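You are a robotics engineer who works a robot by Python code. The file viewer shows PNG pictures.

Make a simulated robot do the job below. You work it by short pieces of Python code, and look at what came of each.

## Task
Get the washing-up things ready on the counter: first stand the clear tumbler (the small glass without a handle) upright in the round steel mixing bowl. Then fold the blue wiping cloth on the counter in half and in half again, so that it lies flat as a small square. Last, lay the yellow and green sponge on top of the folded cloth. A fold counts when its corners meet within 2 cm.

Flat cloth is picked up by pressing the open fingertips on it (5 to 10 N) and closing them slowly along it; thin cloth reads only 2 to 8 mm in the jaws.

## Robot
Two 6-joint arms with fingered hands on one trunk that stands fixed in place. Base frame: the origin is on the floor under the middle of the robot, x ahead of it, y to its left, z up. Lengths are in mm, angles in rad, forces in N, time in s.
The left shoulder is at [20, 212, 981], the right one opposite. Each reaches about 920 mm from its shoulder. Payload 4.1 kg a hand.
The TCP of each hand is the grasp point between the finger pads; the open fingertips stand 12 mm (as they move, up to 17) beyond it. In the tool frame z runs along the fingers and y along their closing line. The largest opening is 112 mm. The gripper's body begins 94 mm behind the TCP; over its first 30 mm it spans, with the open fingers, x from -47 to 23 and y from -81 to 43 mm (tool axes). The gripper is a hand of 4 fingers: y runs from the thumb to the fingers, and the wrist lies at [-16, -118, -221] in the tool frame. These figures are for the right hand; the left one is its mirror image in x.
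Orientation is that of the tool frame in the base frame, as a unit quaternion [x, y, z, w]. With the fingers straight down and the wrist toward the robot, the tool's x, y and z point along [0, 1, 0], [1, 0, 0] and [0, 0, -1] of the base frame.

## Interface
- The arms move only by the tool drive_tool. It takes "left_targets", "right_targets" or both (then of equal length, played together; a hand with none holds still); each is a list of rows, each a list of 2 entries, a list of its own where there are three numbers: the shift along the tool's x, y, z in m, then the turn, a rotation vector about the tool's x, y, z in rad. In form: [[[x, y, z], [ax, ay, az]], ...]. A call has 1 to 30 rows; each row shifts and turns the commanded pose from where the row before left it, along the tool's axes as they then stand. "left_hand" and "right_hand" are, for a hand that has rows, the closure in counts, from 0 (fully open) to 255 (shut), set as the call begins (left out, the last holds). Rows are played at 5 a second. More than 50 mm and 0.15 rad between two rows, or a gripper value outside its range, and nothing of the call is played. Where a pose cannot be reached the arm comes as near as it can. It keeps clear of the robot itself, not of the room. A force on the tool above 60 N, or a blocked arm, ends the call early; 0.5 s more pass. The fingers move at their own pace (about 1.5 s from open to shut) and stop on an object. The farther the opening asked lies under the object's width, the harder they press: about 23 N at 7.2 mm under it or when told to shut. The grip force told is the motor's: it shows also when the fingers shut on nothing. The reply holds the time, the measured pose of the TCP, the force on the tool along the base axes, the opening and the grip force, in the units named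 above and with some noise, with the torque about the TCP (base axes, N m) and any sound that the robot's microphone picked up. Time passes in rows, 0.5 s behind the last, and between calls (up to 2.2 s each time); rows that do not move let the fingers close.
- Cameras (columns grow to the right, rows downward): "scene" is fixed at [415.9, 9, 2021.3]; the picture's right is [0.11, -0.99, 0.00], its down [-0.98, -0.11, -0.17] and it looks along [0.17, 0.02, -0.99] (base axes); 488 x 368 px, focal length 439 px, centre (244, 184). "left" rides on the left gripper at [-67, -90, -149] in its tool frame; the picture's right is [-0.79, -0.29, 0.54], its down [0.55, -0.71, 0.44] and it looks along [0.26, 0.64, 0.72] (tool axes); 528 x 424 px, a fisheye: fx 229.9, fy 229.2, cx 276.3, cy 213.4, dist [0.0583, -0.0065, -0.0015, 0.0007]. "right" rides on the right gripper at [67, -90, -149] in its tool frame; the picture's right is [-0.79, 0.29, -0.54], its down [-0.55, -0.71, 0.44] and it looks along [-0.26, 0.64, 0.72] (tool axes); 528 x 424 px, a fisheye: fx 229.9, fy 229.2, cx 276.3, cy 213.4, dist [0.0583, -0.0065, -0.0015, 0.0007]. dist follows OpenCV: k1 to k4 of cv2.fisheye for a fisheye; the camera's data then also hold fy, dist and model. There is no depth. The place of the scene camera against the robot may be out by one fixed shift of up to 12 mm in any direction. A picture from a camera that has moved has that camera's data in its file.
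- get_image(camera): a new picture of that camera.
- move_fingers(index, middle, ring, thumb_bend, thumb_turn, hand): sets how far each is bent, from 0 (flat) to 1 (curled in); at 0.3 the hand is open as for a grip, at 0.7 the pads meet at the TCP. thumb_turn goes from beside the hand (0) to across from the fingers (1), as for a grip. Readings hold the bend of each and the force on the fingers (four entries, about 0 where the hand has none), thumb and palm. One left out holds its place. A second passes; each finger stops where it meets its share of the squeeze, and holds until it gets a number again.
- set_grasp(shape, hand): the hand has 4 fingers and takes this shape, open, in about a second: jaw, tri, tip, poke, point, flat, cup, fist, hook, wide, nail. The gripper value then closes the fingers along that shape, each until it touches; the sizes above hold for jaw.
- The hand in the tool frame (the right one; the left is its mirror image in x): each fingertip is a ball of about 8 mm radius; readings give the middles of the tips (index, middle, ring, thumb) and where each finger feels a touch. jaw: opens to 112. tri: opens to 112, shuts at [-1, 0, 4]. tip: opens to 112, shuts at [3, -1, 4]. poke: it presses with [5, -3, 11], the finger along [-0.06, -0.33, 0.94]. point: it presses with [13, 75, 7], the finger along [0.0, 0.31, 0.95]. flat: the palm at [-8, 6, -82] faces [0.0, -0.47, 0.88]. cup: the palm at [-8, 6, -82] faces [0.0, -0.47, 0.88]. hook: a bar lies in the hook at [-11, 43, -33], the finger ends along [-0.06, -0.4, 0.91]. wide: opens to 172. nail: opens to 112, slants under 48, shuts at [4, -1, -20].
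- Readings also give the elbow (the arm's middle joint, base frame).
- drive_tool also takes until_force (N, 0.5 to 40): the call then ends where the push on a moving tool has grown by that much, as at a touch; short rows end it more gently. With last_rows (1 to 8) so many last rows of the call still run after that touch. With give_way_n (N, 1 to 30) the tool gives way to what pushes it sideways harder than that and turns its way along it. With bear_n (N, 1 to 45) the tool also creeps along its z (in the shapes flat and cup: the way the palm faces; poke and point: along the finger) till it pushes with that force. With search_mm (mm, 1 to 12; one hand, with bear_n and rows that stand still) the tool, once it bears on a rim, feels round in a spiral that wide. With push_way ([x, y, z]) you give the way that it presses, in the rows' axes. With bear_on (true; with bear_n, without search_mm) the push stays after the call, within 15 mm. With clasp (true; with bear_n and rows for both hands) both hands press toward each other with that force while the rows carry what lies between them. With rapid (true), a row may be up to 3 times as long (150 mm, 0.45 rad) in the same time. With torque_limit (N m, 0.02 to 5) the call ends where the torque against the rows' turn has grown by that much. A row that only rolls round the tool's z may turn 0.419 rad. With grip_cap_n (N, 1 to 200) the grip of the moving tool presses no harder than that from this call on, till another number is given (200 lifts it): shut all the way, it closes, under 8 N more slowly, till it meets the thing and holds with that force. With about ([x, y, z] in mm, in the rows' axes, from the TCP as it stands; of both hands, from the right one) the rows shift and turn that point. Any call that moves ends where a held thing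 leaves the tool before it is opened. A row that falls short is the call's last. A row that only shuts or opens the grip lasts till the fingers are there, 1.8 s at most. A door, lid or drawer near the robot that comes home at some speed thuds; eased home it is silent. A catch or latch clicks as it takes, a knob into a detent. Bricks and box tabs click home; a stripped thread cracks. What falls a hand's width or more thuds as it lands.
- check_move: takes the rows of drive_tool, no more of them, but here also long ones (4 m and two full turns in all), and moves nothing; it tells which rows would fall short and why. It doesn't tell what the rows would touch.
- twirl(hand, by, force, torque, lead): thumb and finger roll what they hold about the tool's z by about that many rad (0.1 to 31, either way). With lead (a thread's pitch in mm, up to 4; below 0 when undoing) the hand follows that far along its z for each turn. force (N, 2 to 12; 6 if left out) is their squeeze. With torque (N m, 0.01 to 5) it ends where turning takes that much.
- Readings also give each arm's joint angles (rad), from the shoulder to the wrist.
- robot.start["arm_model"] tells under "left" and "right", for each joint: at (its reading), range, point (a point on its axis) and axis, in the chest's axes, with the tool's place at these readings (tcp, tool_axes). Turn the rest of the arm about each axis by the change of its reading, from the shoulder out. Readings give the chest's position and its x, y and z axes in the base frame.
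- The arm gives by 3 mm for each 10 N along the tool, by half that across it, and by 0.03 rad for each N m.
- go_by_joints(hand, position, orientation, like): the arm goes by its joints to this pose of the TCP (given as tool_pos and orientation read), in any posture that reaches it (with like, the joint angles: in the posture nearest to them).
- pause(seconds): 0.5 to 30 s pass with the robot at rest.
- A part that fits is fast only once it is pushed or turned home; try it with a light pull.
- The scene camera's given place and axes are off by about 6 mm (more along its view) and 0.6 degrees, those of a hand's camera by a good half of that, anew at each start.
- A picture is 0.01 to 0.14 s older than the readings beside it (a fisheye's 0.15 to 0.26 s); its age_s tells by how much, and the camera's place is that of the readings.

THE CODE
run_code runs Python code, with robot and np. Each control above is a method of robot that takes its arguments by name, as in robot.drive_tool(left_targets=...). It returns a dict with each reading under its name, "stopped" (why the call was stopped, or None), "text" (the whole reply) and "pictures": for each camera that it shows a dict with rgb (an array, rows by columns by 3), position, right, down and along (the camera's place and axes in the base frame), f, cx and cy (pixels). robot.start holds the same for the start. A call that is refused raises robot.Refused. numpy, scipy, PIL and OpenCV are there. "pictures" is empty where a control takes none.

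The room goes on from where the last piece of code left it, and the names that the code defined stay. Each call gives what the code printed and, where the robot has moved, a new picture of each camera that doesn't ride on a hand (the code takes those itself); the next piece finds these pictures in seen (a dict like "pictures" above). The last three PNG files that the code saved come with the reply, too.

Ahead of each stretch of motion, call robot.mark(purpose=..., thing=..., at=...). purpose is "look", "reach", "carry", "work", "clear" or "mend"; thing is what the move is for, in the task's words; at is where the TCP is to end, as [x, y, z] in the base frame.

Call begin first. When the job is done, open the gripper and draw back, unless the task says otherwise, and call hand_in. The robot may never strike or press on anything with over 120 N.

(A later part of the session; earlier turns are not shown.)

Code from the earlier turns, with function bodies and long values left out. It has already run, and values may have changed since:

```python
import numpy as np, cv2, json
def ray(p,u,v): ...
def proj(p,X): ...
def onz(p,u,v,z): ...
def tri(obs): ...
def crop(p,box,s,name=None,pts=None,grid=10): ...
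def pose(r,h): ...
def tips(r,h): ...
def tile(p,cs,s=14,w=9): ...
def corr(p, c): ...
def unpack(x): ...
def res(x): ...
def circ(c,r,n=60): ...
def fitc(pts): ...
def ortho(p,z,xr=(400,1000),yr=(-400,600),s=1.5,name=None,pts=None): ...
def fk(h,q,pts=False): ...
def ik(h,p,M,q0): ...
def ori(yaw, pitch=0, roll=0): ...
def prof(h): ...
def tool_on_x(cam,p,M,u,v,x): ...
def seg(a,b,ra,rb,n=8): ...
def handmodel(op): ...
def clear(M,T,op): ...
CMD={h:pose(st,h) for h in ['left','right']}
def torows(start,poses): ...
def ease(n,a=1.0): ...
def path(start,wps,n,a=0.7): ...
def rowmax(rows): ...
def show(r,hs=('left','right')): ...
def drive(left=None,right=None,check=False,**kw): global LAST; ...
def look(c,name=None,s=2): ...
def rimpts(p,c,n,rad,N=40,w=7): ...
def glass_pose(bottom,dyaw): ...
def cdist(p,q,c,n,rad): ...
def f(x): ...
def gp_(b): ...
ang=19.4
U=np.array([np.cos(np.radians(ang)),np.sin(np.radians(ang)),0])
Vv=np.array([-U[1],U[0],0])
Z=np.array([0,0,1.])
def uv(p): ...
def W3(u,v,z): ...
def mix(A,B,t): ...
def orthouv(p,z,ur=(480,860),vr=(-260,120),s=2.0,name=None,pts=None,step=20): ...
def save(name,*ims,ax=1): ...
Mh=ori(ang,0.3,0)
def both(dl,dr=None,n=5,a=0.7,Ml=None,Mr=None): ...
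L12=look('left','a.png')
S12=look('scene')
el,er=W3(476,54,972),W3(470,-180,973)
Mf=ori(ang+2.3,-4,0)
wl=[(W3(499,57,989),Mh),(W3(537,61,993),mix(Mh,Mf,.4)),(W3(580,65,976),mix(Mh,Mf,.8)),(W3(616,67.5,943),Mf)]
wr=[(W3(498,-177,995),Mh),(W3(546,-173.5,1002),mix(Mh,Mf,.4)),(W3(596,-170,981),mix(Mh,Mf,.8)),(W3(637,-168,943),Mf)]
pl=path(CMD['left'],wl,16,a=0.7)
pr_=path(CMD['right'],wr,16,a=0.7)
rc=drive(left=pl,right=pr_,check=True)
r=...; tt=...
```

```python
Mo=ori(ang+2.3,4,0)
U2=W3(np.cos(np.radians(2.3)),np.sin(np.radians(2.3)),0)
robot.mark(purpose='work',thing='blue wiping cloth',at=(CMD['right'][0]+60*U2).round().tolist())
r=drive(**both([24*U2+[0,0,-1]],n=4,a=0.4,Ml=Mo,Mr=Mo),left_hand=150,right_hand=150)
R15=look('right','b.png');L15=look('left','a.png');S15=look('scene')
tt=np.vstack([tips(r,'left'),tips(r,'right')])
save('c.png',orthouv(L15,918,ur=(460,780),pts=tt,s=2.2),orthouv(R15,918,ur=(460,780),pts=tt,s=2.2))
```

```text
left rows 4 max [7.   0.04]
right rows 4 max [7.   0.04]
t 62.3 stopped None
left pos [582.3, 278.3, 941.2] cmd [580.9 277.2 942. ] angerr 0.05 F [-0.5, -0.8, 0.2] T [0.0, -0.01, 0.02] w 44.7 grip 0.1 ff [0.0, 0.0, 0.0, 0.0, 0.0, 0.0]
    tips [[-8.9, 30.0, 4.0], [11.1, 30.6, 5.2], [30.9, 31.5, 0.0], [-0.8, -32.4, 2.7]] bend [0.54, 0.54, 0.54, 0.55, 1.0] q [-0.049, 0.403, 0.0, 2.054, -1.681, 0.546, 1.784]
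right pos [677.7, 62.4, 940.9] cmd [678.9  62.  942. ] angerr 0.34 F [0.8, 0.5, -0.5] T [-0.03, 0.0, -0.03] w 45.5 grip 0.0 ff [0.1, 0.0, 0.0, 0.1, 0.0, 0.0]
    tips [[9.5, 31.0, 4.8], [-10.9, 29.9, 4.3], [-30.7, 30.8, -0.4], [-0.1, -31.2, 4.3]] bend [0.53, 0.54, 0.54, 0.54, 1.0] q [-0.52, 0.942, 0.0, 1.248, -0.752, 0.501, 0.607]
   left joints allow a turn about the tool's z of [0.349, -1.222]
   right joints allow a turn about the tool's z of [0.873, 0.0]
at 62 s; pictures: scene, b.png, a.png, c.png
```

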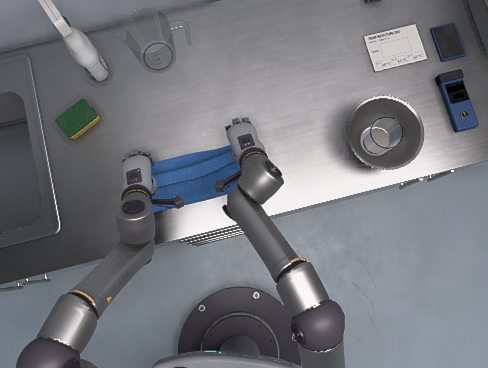

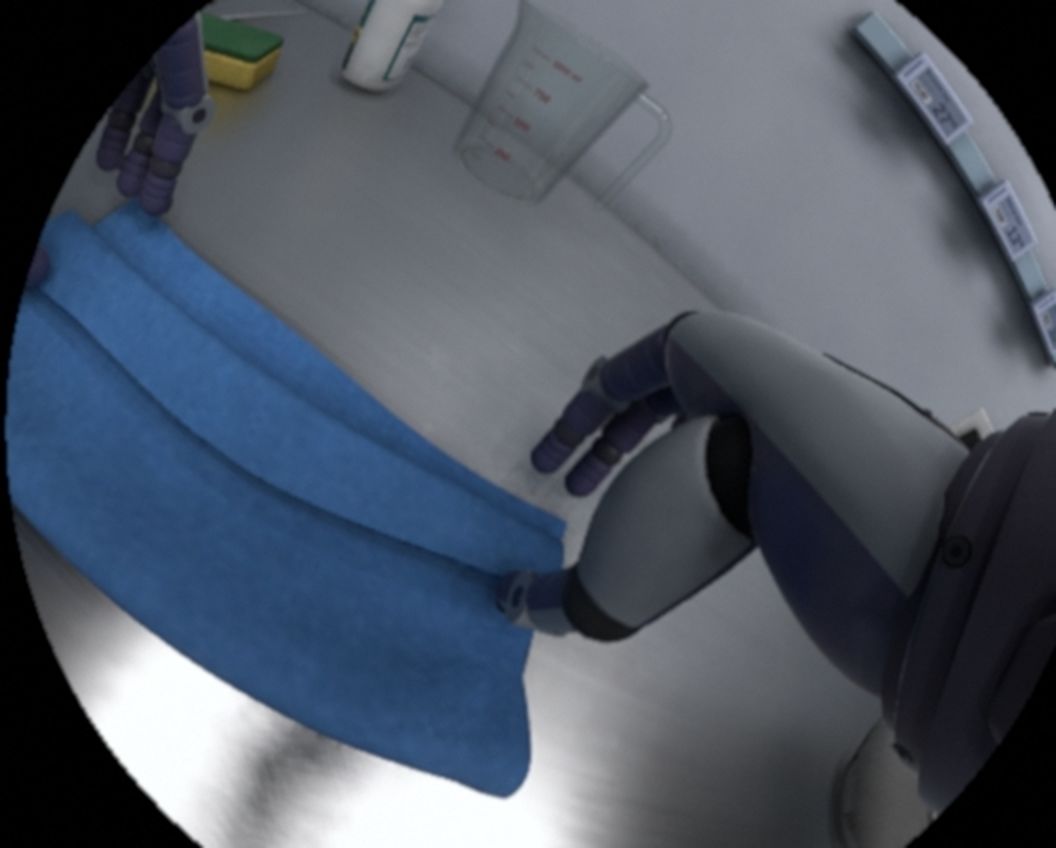

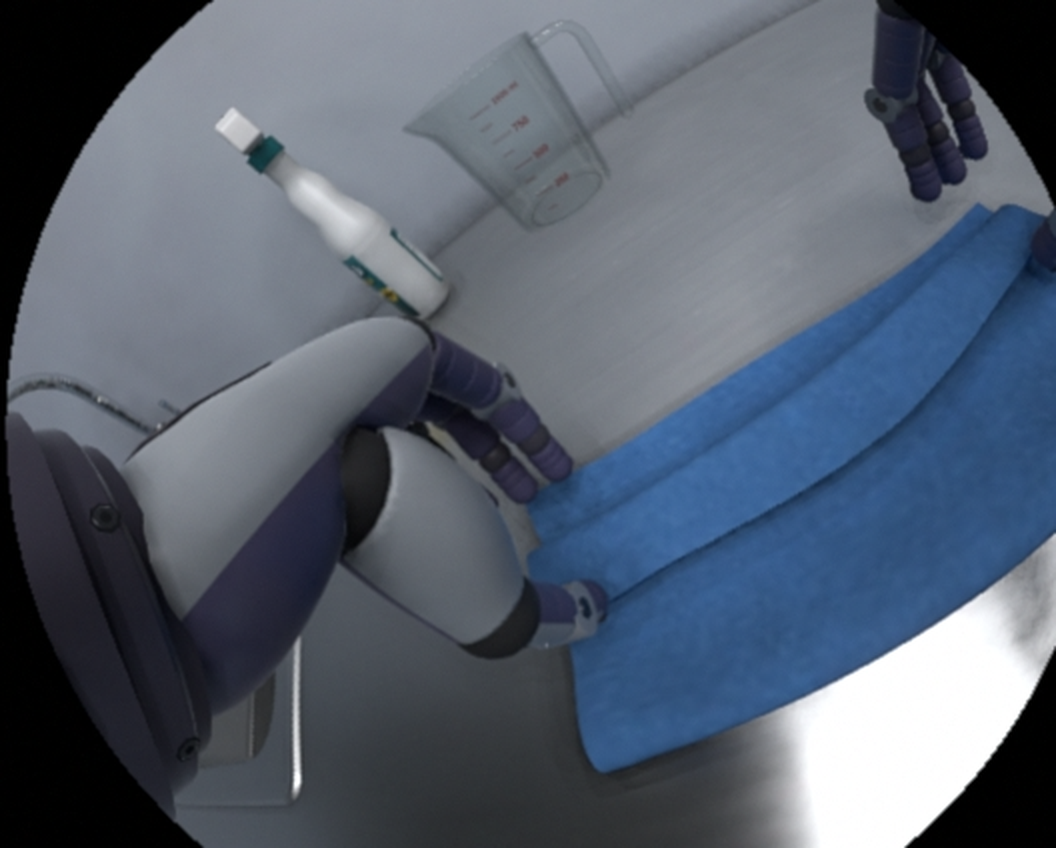

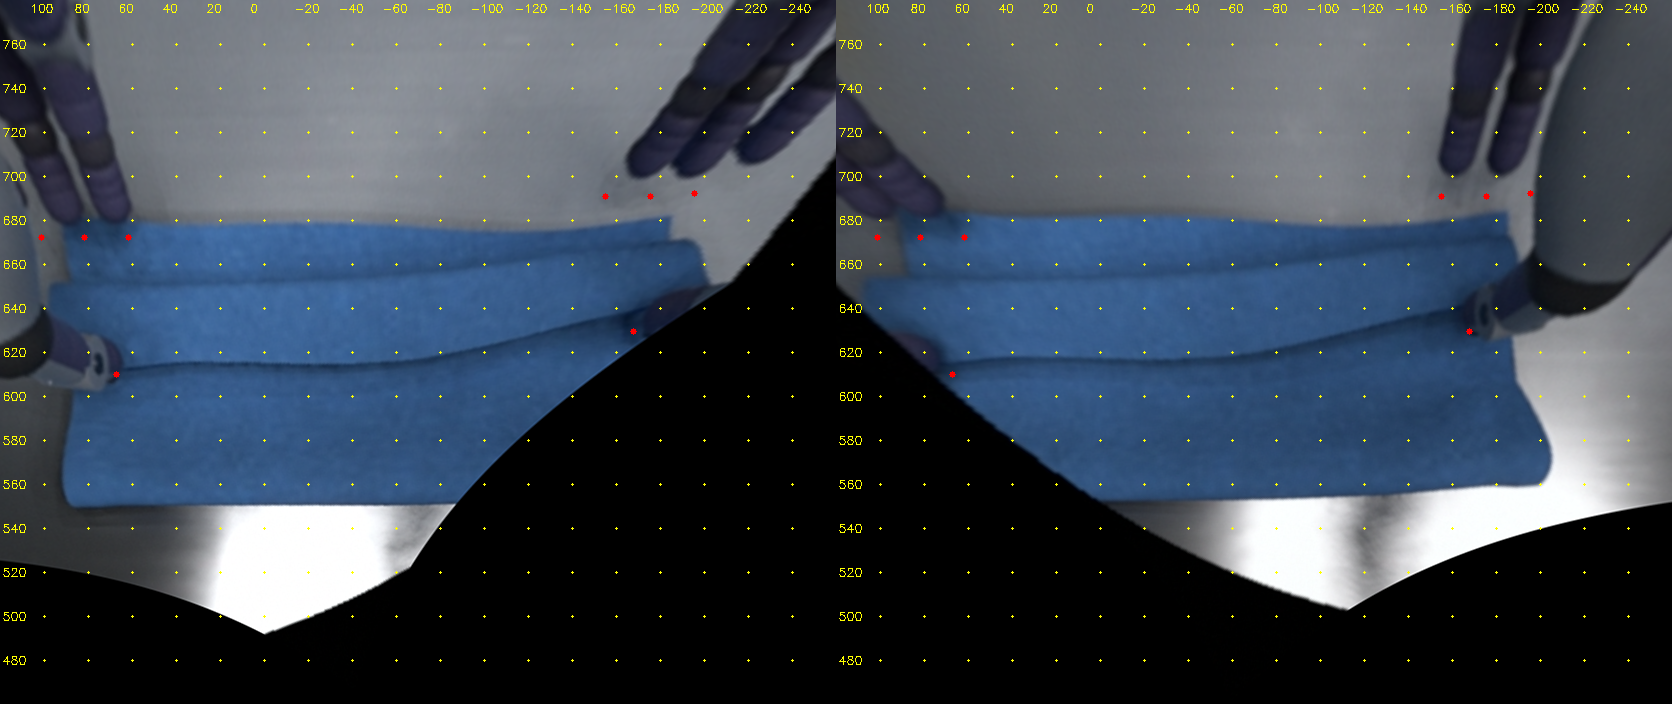

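```python
Mq=ori(ang+2.3,-1,0)
robot.mark(purpose='mend',thing='blue wiping cloth',at=W3(667,-167,931).round().tolist())
pl=path(CMD['left'],[(W3(634,69,938),Mq),(W3(633,69,931.5),Mq)],4,a=0.6)
pr_=path(CMD['right'],[(W3(658,-166,937),Mq),(W3(657.5,-166,931.5),Mq)],4,a=0.6)
r=drive(left=pl,right=pr_,left_hand=130,right_hand=130)
R16=look('right','b.png');L16=look('left','a.png')
tt=np.vstack([tips(r,'left'),tips(r,'right')])
save('c.png',orthouv(L16,920,ur=(500,740),pts=tt,s=2.4),orthouv(R16,920,ur=(500,740),pts=tt,s=2.4))
print(uv(tt))
```

```text
left rows 4 max [5.41 0.04]
right rows 4 max [4.88 0.04]
t 63.4 stopped None
left pos [574.4, 276.7, 930.5] cmd [574.1 275.3 931.5] angerr 0.2 F [-0.2, -0.1, 1.0] T [-0.03, 0.04, -0.01] w 54.4 grip 0.1 ff [0.0, 0.0, 0.0, 0.1, 0.1, 0.1]
    tips [[-8.5, 34.9, 3.3], [11.6, 35.2, 4.9], [31.7, 34.3, 0.2], [0.6, -35.9, 2.9]] bend [0.5, 0.5, 0.51, 0.5, 1.0] q [-0.072, 0.421, 0.0, 2.011, -1.456, 0.55, 1.592]
right pos [675.7, 62.2, 930.0] cmd [675.3  61.8 931.5] angerr 0.32 F [0.4, 0.4, 1.4] T [-0.01, 0.05, -0.01] w 53.0 grip 0.0 ff [0.1, 0.0, 0.1, 0.0, 0.0, 0.0]
    tips [[8.8, 35.2, 3.0], [-10.9, 34.1, 3.8], [-31.6, 36.1, 0.0], [-0.8, -36.3, 4.5]] bend [0.51, 0.5, 0.5, 0.51, 1.0] q [-0.527, 1.011, 0.0, 1.087, -0.592, 0.653, 0.447]
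   left joints allow a turn about the tool's z of [0.349, -1.222]
   right joints allow a turn about the tool's z of [0.698, -0.524]
[[ 668.85   63.04  926.7 ]
 [ 668.35   83.14  925.09]
 [ 666.75  103.19  929.8 ]
 [ 597.76   69.41  928.12]
 [ 692.73 -155.54  926.19]
 [ 692.42 -175.27  925.48]
 [ 695.36 -195.86  929.29]
 [ 621.67 -168.08  926.31]]
at 63 s; pictures: scene, b.png, a.png, c.png
```

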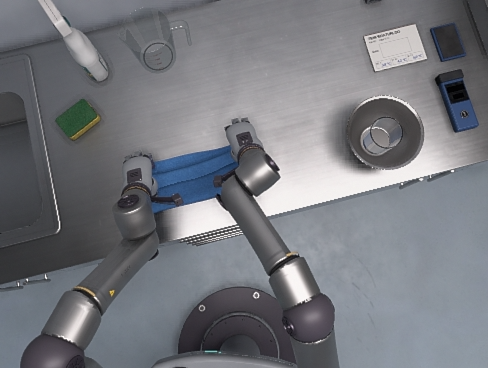

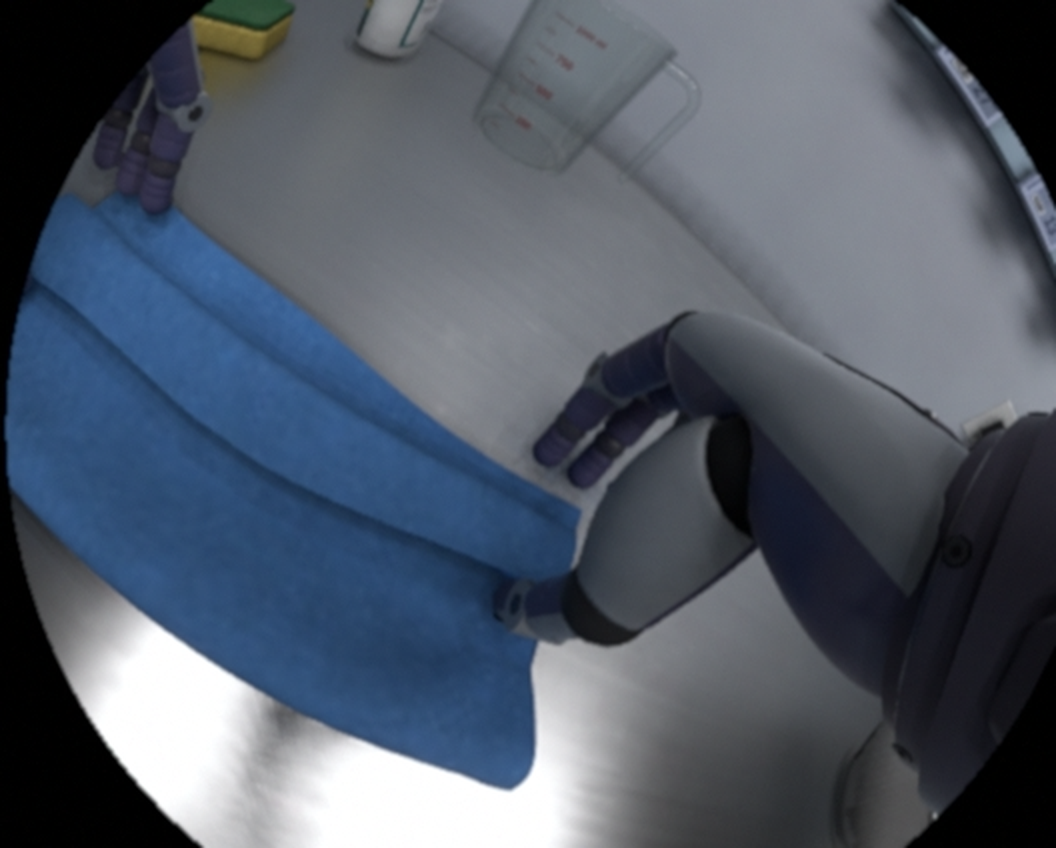

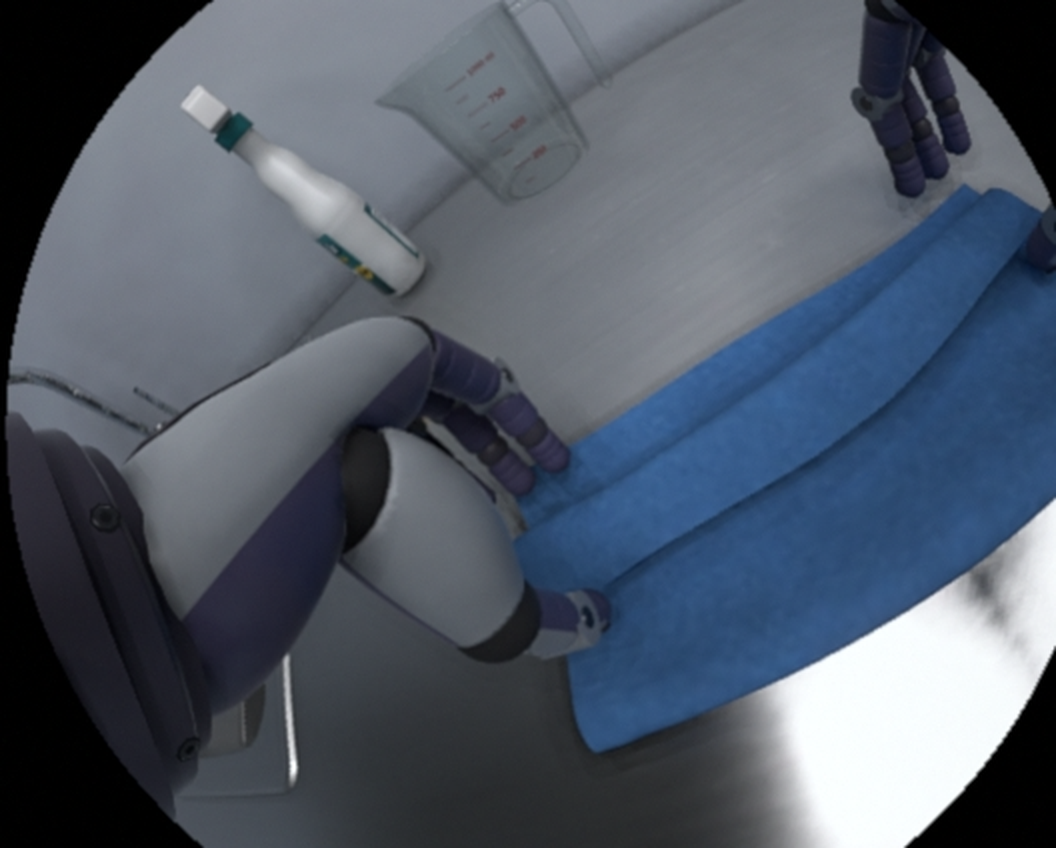

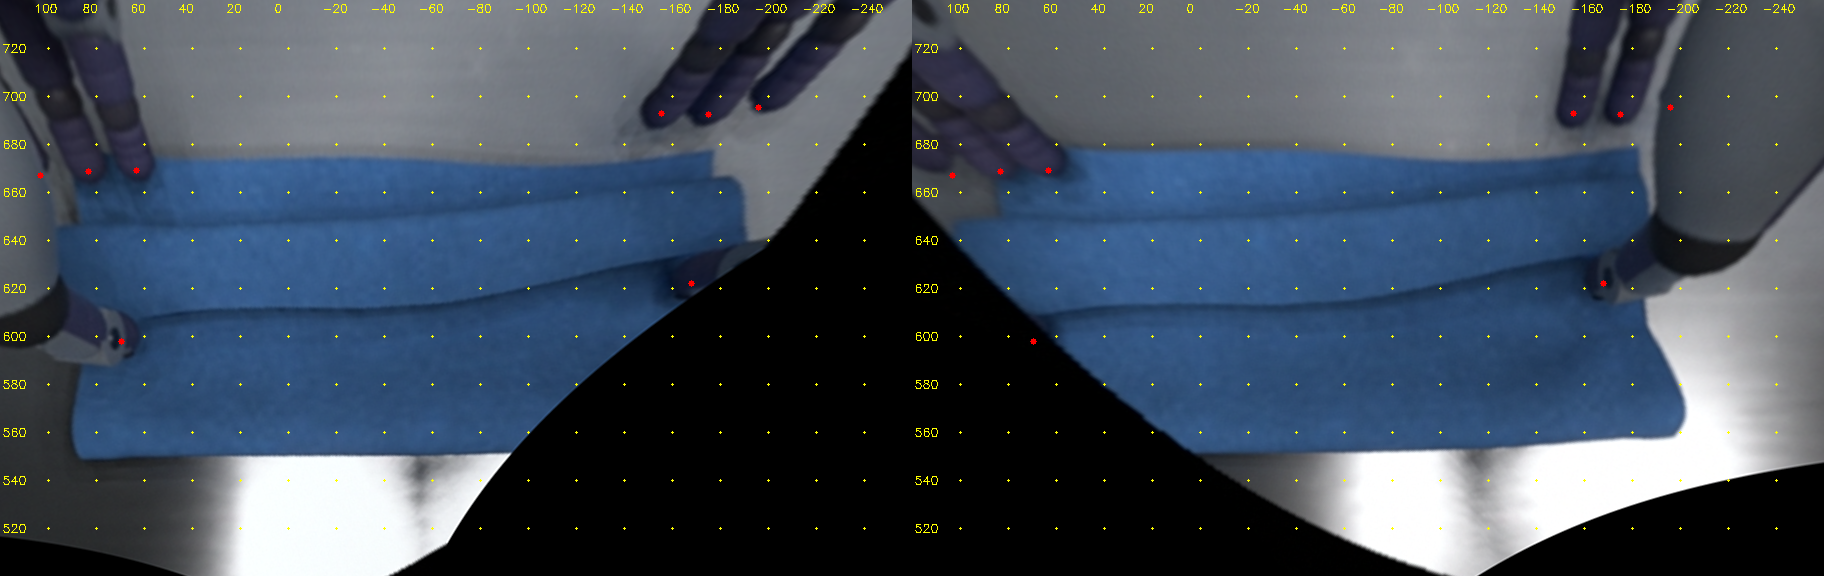

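```python
pl=path(CMD['left'],[(W3(636,69,933),Mq),(W3(653,70,933.2),Mq)],8,a=0.2)
pr_=path(CMD['right'],[(W3(659,-166,933.3),Mq),(W3(666,-166,933.6),Mq)],8,a=0.2)
r=drive(left=pl+pl[-1:]*3,right=pr_+pr_[-1:]*3,left_hand=255,right_hand=255,grip_cap_n=7)
R17=look('right','b.png');L17=look('left','a.png')
save('c.png',crop(L17,(230,200,350,330),7),crop(R17,(200,200,320,330),7))
```

```text
left rows 11 max [2.8 0. ]
right rows 11 max [1.3 0. ]
t 66.1 stopped None
left pos [594.0, 285.4, 932.5] cmd [592.7 282.9 933.2] angerr 0.2 F [-0.4, -0.2, 0.4] T [-0.01, -0.01, -0.02] w 0.2 grip 6.9 ff [0.1, 0.0, 0.0, 0.0, 0.0, 0.0]
    tips [[-6.2, 4.2, 4.9], [11.6, 3.4, 5.4], [28.1, 1.0, -0.2], [-0.2, -13.2, 4.3]] bend [0.7, 0.71, 0.72, 0.7, 1.0] q [-0.059, 0.459, 0.0, 1.929, -1.393, 0.548, 1.508]
right pos [684.0, 65.0, 932.4] cmd [683.3  64.6 933.6] angerr 0.24 F [0.6, 0.8, 0.5] T [0.01, 0.01, 0.03] w 0.0 grip 7.2 ff [0.1, 0.0, 0.1, 0.0, 0.1, 0.0]
    tips [[6.9, 8.9, 5.9], [-10.9, 4.9, 5.6], [-27.2, 0.4, 0.3], [0.3, -12.5, 5.7]] bend [0.67, 0.7, 0.72, 0.7, 1.0] q [-0.527, 1.042, 0.0, 1.007, -0.559, 0.695, 0.405]
   left_mean force [0.05, -0.22, 0.33]
   right_mean force [-0.17, 0.06, 0.48]
   left joints allow a turn about the tool's z of [0.349, -1.222]
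   right joints allow a turn about the tool's z of [0.698, -0.524]
at 66 s; pictures: scene, b.png, a.png, c.png
```

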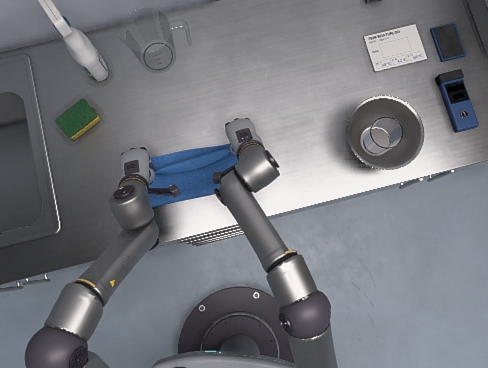

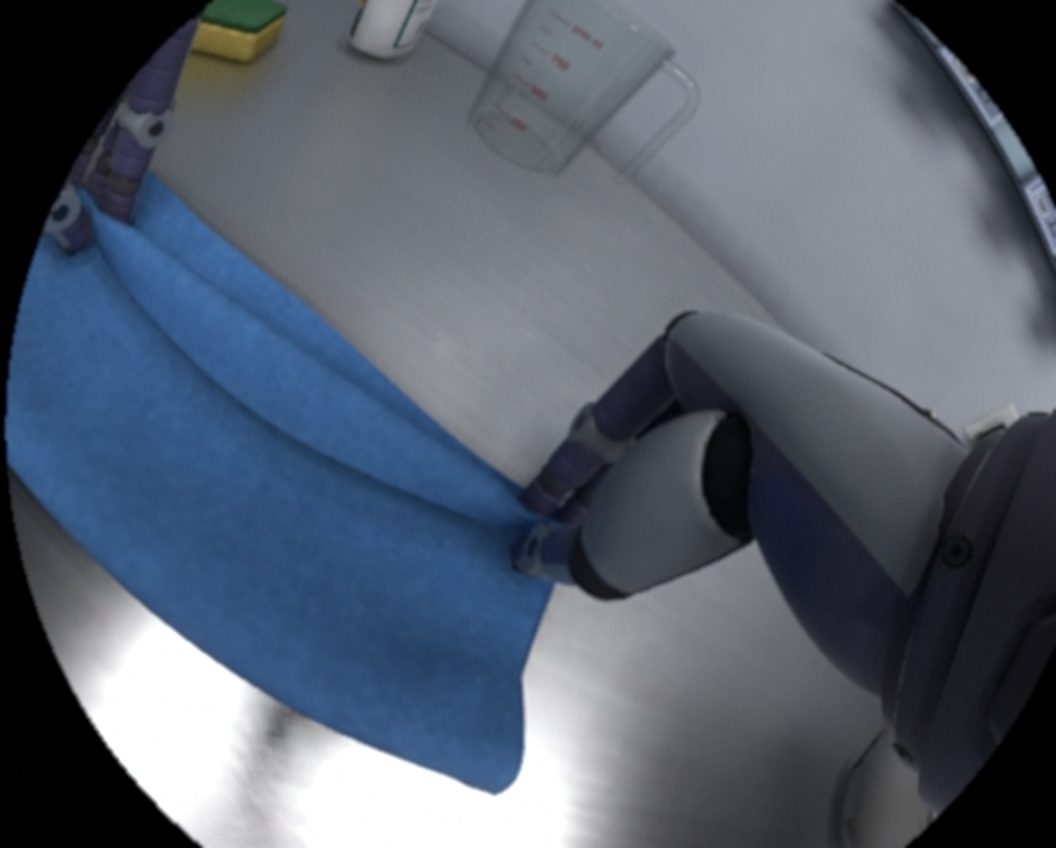

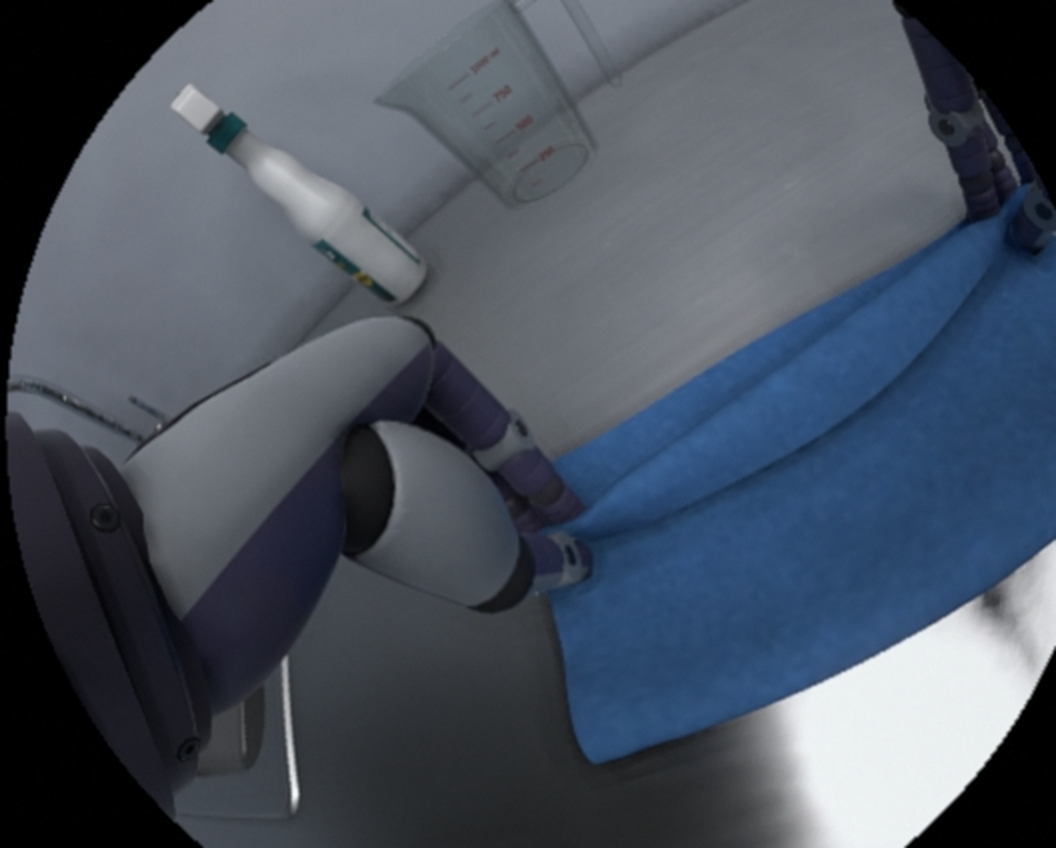

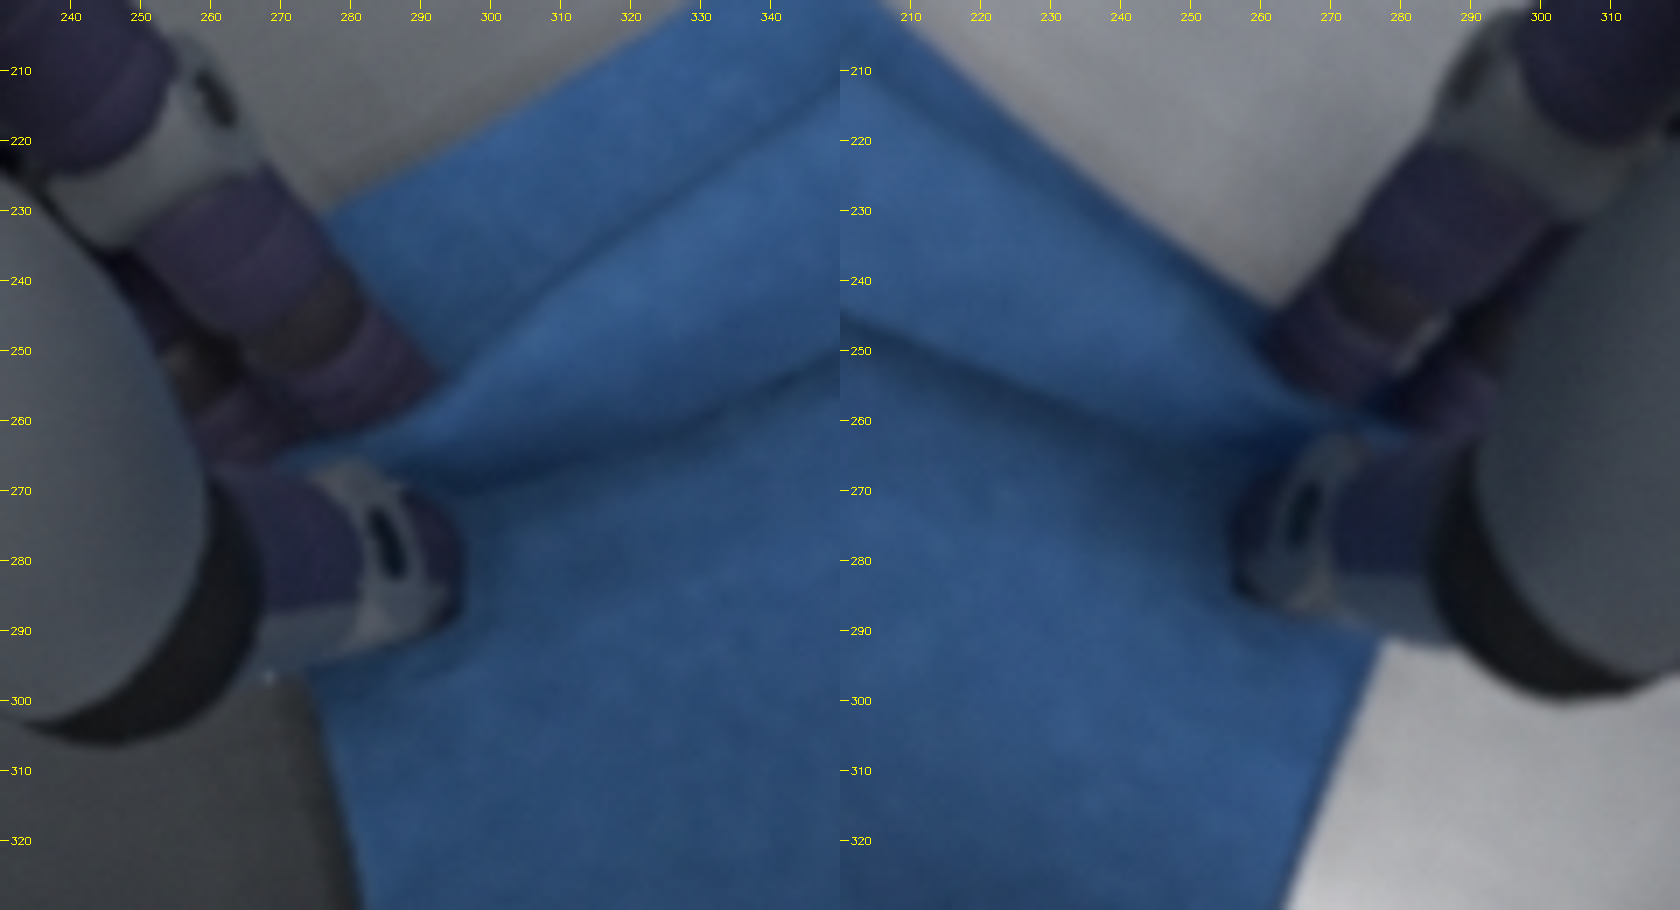

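```python
def bluemask(a):
    a=a.astype(np.float32); return (a[...,2]-a[...,0])/(a.sum(2)+30)
def edges(p,z,vs,u0,u1):
    out=[]
    us=np.arange(u0,u1,0.25)
    for v in vs:
        G=us[:,None]*U+v*Vv+z*Z; q=(proj(p,G)-0.5).astype(np.float32)
        a=cv2.remap(p['rgb'],q[:,:1],q[:,1:],cv2.INTER_LINEAR).astype(np.float32)[:,0]
        b=a[:,2]-a[:,0]; m=(b>0.5*np.percentile(b,90)+0.5*np.percentile(b,5))&(a[:,1]>a[:,0]+8)
        i=np.where(m)[0]; out.append((us[i[0]],us[i[-1]]) if len(i) else (np.nan,np.nan))
    return np.array(out)
S17=look('scene')
vs=[70,50,0,-50,-100,-140,-180]
np.set_printoptions(precision=1)
for nm,p in (('L',L17),('R',R17),('S',S17)):
    print(nm,'far',edges(p,915,vs,500,720)[:,1],'crease',edges(p,921,vs,500,720)[:,0])
tt=np.vstack([tips(r,'left'),tips(r,'right')])
save('c.png',orthouv(L17,918,ur=(500,740),pts=tt,s=2.4),orthouv(R17,918,ur=(500,740),pts=tt,s=2.4))
```

```text
L far [693.8 693.  691.8 690.2 684.5 682.  677. ] crease [564.8 564.2 563.5 561.5 582.  617.5 646.2]
R far [698.  695.8 694.5 692.5 686.2 683.  651.2] crease [614.  596.2 563.8 562.5 561.8 562.2 563.2]
S far [631.8 694.  692.8 690.8 685.  682.5   nan] crease [563.5 563.8 563.5 561.8 614.8 620.8   nan]
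at 66 s; pictures: c.png
```

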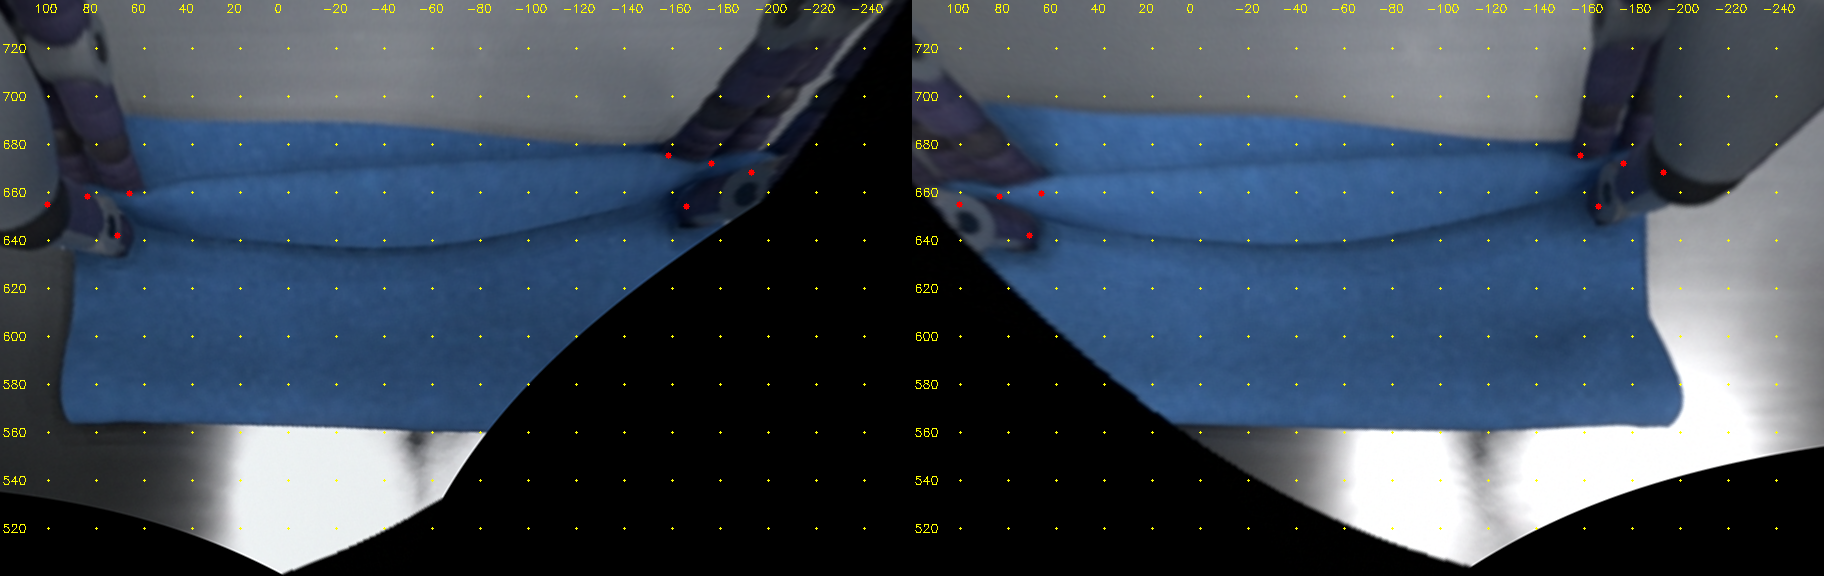

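```python
Mf=ori(ang,-4,0)
wl=[(W3(647,70,950),Mq),(W3(615,70,979),Mf),(W3(592,70,986),Mf)]
wr=[(W3(659,-166,952),Mq),(W3(618,-166,984),Mf),(W3(588,-166,991),Mf)]
wl2=[(W3(615,70,971),Mf),(W3(634,70,946),Mf)]
wr2=[(W3(614,-166,974),Mf),(W3(633,-166,946),Mf)]
pl=path(CMD['left'],wl,7,a=0.8);pr_=path(CMD['right'],wr,7,a=0.8)
pl+=path(pl[-1],wl2,6,a=0.8);pr_+=path(pr_[-1],wr2,6,a=0.8)
robot.mark(purpose='mend',thing='blue wiping cloth',at=wr2[-1][0].round().tolist())
r=drive(left=pl,right=pr_,grip_cap_n=10)
R18=look('right','b.png');L18=look('left','a.png');S18=look('scene')
for nm,p in (('L',L18),('R',R18),('S',S18)):
    print(nm,'far',edges(p,915,vs,500,720)[:,1],'crease',edges(p,921,vs,500,720)[:,0])
tt=np.vstack([tips(r,'left'),tips(r,'right')])
save('c.png',orthouv(L18,918,ur=(500,740),pts=tt,s=2.4),orthouv(R18,918,ur=(500,740),pts=tt,s=2.4))
```

```text
left rows 13 max [17.9  0. ]
right rows 13 max [21.9  0. ]
t 69.2 stopped None
left pos [576.2, 278.4, 943.7] cmd [574.8 276.6 946. ] angerr 0.09 F [-0.1, -0.4, 0.5] T [0.01, -0.02, 0.03] w 0.2 grip 10.3 ff [0.1, 0.0, 0.0, 0.0, 0.0, 0.0]
    tips [[-6.2, 4.2, 4.9], [11.0, 2.3, 6.3], [28.1, 1.0, -0.2], [0.1, -11.7, 3.7]] bend [0.7, 0.71, 0.72, 0.7, 1.0] q [-0.098, 0.422, 0.0, 1.915, -1.197, 0.576, 1.311]
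right pos [651.8, 54.8, 944.2] cmd [652.2  53.7 946. ] angerr 0.23 F [-0.1, 0.1, -0.1] T [-0.03, 0.0, 0.03] w 0.0 grip 9.9 ff [0.0, 0.1, 0.0, 0.1, 0.0, 0.1]
    tips [[6.9, 8.9, 5.9], [-11.2, 5.8, 5.6], [-27.2, 0.4, 0.3], [-0.1, -10.4, 5.6]] bend [0.67, 0.7, 0.72, 0.7, 1.0] q [-0.546, 0.953, 0.0, 1.143, -0.586, 0.717, 0.494]
   left joints allow a turn about the tool's z of [0.175, -1.047]
   right joints allow a turn about the tool's z of [0.873, -0.698]
L far [698.2 695.5 693.8 691.5 686.2 684.5 688.2] crease [556.2 555.8 554.  552.2 551.8 583.8 611.8]
R far [698.8 695.8 694.  691.5 686.  684.2 626. ] crease [576.  557.8 555.2 554.2 554.  553.8 553. ]
S far [621.  695.  693.2 690.8 685.2 683.2   nan] crease [555.2 555.5 554.2 552.5 592.5 597.8   nan]
at 69 s; pictures: scene, b.png, a.png, c.png
```

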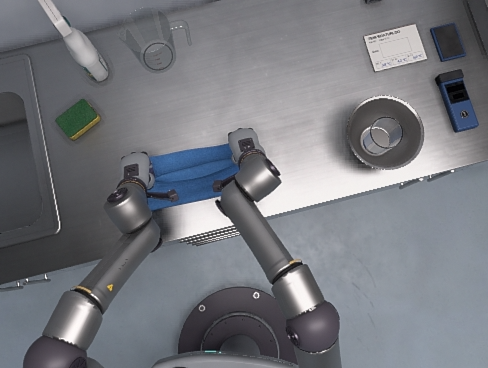

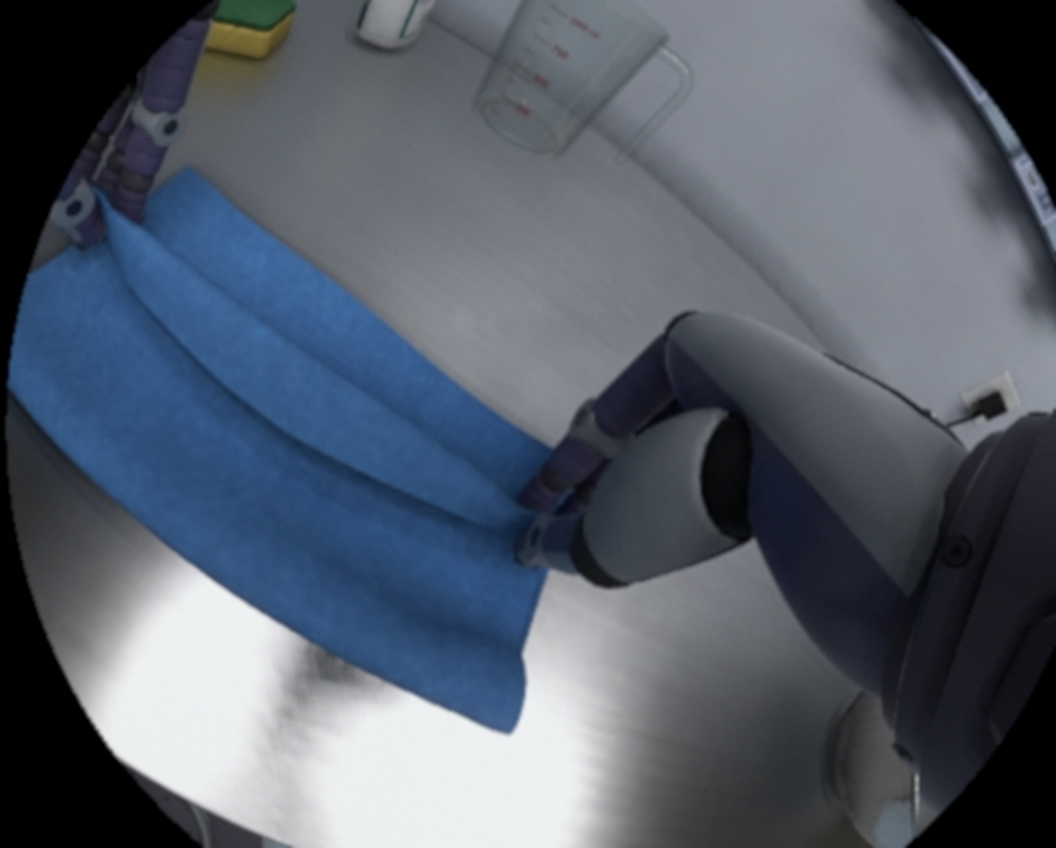

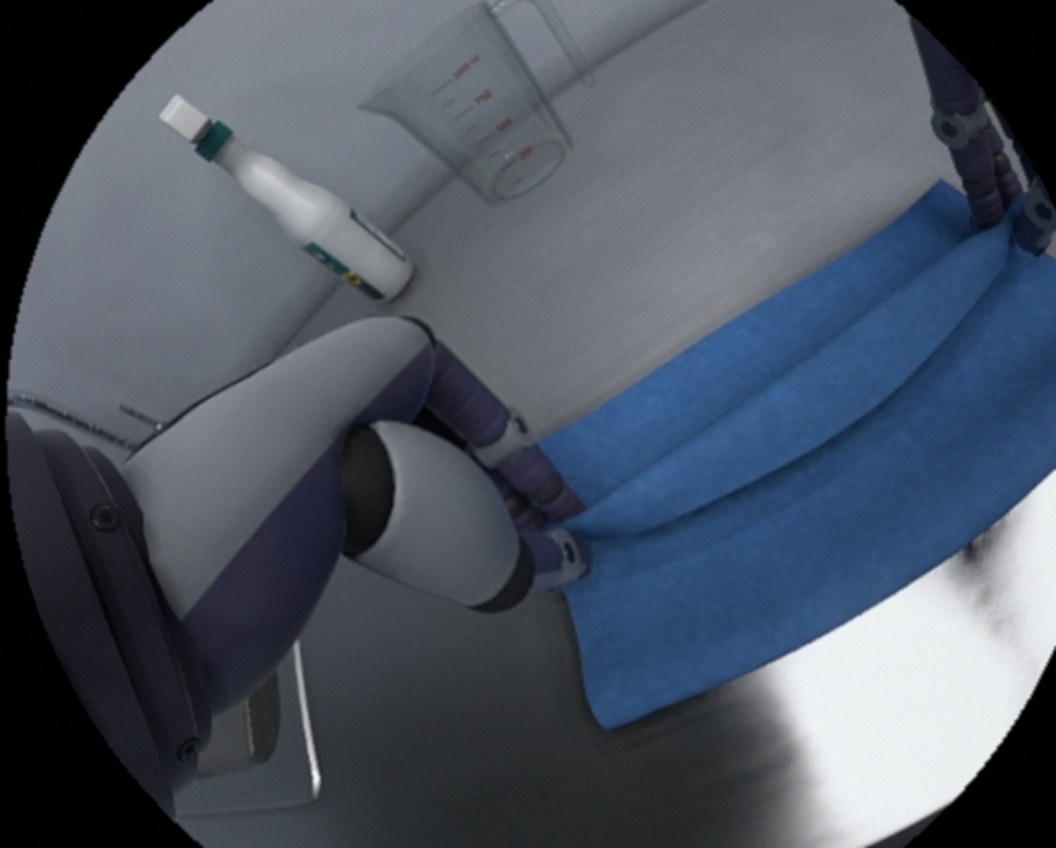

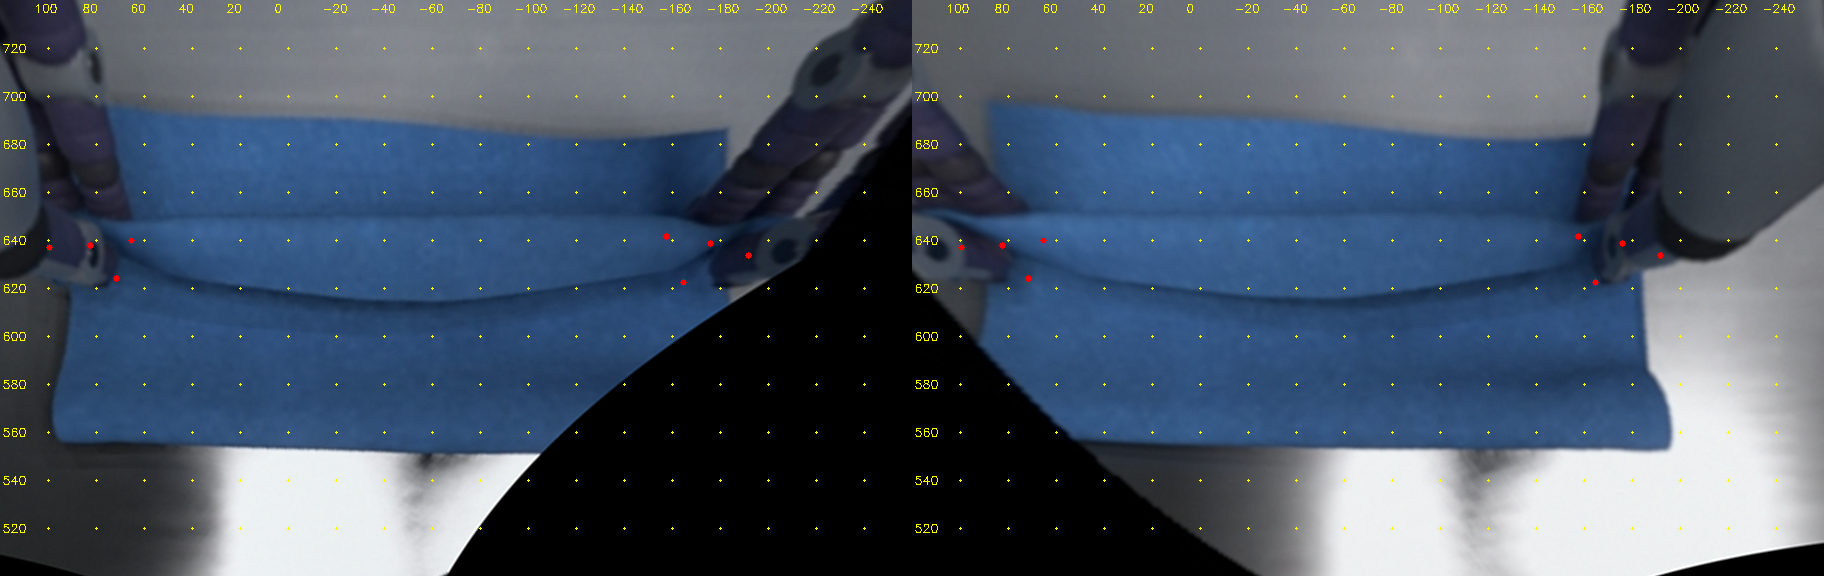

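```python
robot.mark(purpose='work',thing='blue wiping cloth',at=W3(634,-166,944).round().tolist())
r=drive(left=path(CMD['left'],[(W3(640,69,944),Mf)],2,a=0),right=path(CMD['right'],[(W3(634,-166,944),Mf)],2,a=0))
r=drive(left=[CMD['left']]*2,right=[CMD['right']]*2,left_hand=150,right_hand=150)
R19=look('right','b.png');L19=look('left','a.png');S19=look('scene')
for nm,p in (('L',L19),('R',R19),('S',S19)):
    print(nm,'far',edges(p,915,vs,500,720)[:,1],'crease',edges(p,921,vs,500,720)[:,0])
tt=np.vstack([tips(r,'left'),tips(r,'right')])
save('c.png',orthouv(L19,918,ur=(500,740),pts=tt,s=2.4),orthouv(R19,918,ur=(500,740),pts=tt,s=2.4))
```

```text
left rows 2 max [3.2 0. ]
right rows 2 max [1.1 0. ]
t 70.1 stopped None
left pos [581.8, 280.1, 943.1] cmd [580.7 277.7 944. ] angerr 0.09 F [0.3, -0.6, -0.1] T [0.05, 0.03, 0.01] w 0.2 grip 10.2 ff [0.0, 0.0, 0.0, 0.1, 0.0, 0.1]
    tips [[-6.2, 4.2, 4.9], [11.0, 2.3, 6.3], [28.1, 1.0, -0.2], [0.1, -11.7, 3.7]] bend [0.7, 0.71, 0.72, 0.7, 1.0] q [-0.093, 0.44, 0.0, 1.892, -1.19, 0.574, 1.299]
right pos [653.5, 54.9, 943.3] cmd [653.1  54.  944. ] angerr 0.23 F [0.4, -0.8, 0.1] T [0.0, -0.01, 0.0] w 0.0 grip 10.0 ff [0.1, 0.1, 0.0, 0.0, 0.0, 0.1]
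    tips [[6.9, 8.9, 5.9], [-11.2, 5.8, 5.6], [-27.2, 0.4, 0.3], [-0.1, -10.4, 5.6]] bend [0.67, 0.7, 0.72, 0.7, 1.0] q [-0.546, 0.956, 0.0, 1.14, -0.585, 0.717, 0.492]
   left joints allow a turn about the tool's z of [0.175, -1.047]
   right joints allow a turn about the tool's z of [0.873, -0.698]
left rows 2 max [0. 0.]
right rows 2 max [0. 0.]
t 71.4 stopped None
left pos [581.7, 280.0, 943.2] cmd [580.7 277.7 944. ] angerr 0.09 F [0.7, -0.2, -0.4] T [0.02, -0.01, -0.02] w 45.2 grip 0.1 ff [0.2, 0.1, 0.0, 0.1, 0.0, 0.0]
    tips [[-8.5, 31.4, 4.5], [10.8, 30.0, 4.7], [30.9, 31.3, 0.0], [-0.1, -32.7, 4.0]] bend [0.54, 0.53, 0.54, 0.54, 1.0] q [-0.093, 0.44, 0.0, 1.892, -1.19, 0.574, 1.299]
right pos [653.4, 54.9, 943.2] cmd [653.1  54.  944. ] angerr 0.23 F [-0.6, -0.3, 0.0] T [0.01, 0.0, 0.03] w 45.5 grip 0.0 ff [0.0, 0.1, 0.0, 0.0, 0.0, 0.1]
    tips [[8.5, 30.7, 5.3], [-11.5, 31.0, 3.8], [-31.6, 31.2, -0.2], [-0.2, -32.3, 3.3]] bend [0.53, 0.53, 0.53, 0.54, 1.0] q [-0.546, 0.956, 0.0, 1.14, -0.585, 0.719, 0.492]
   left_mean force [0.02, 0.06, 0.06]
   right_mean force [0.04, -0.03, -0.01]
   left joints allow a turn about the tool's z of [0.175, -1.047]
   right joints allow a turn about the tool's z of [0.873, -0.698]
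L far [691.  695.5 693.5 691.2 687.2 685.2 679.2] crease [558.2 556.8 555.  552.2 552.2 588.8 617. ]
R far [700.5 697.8 695.2 693.  688.  686.2 683.2] crease [578.8 560.2 557.  555.  554.2 553.8 552.8]
S far [675.  695.5 692.5 690.2 684.5 682.8   nan] crease [557.8 557.2 555.2 553.  593.8 599.2   nan]
at 71 s; pictures: scene, b.png, a.png, c.png
```

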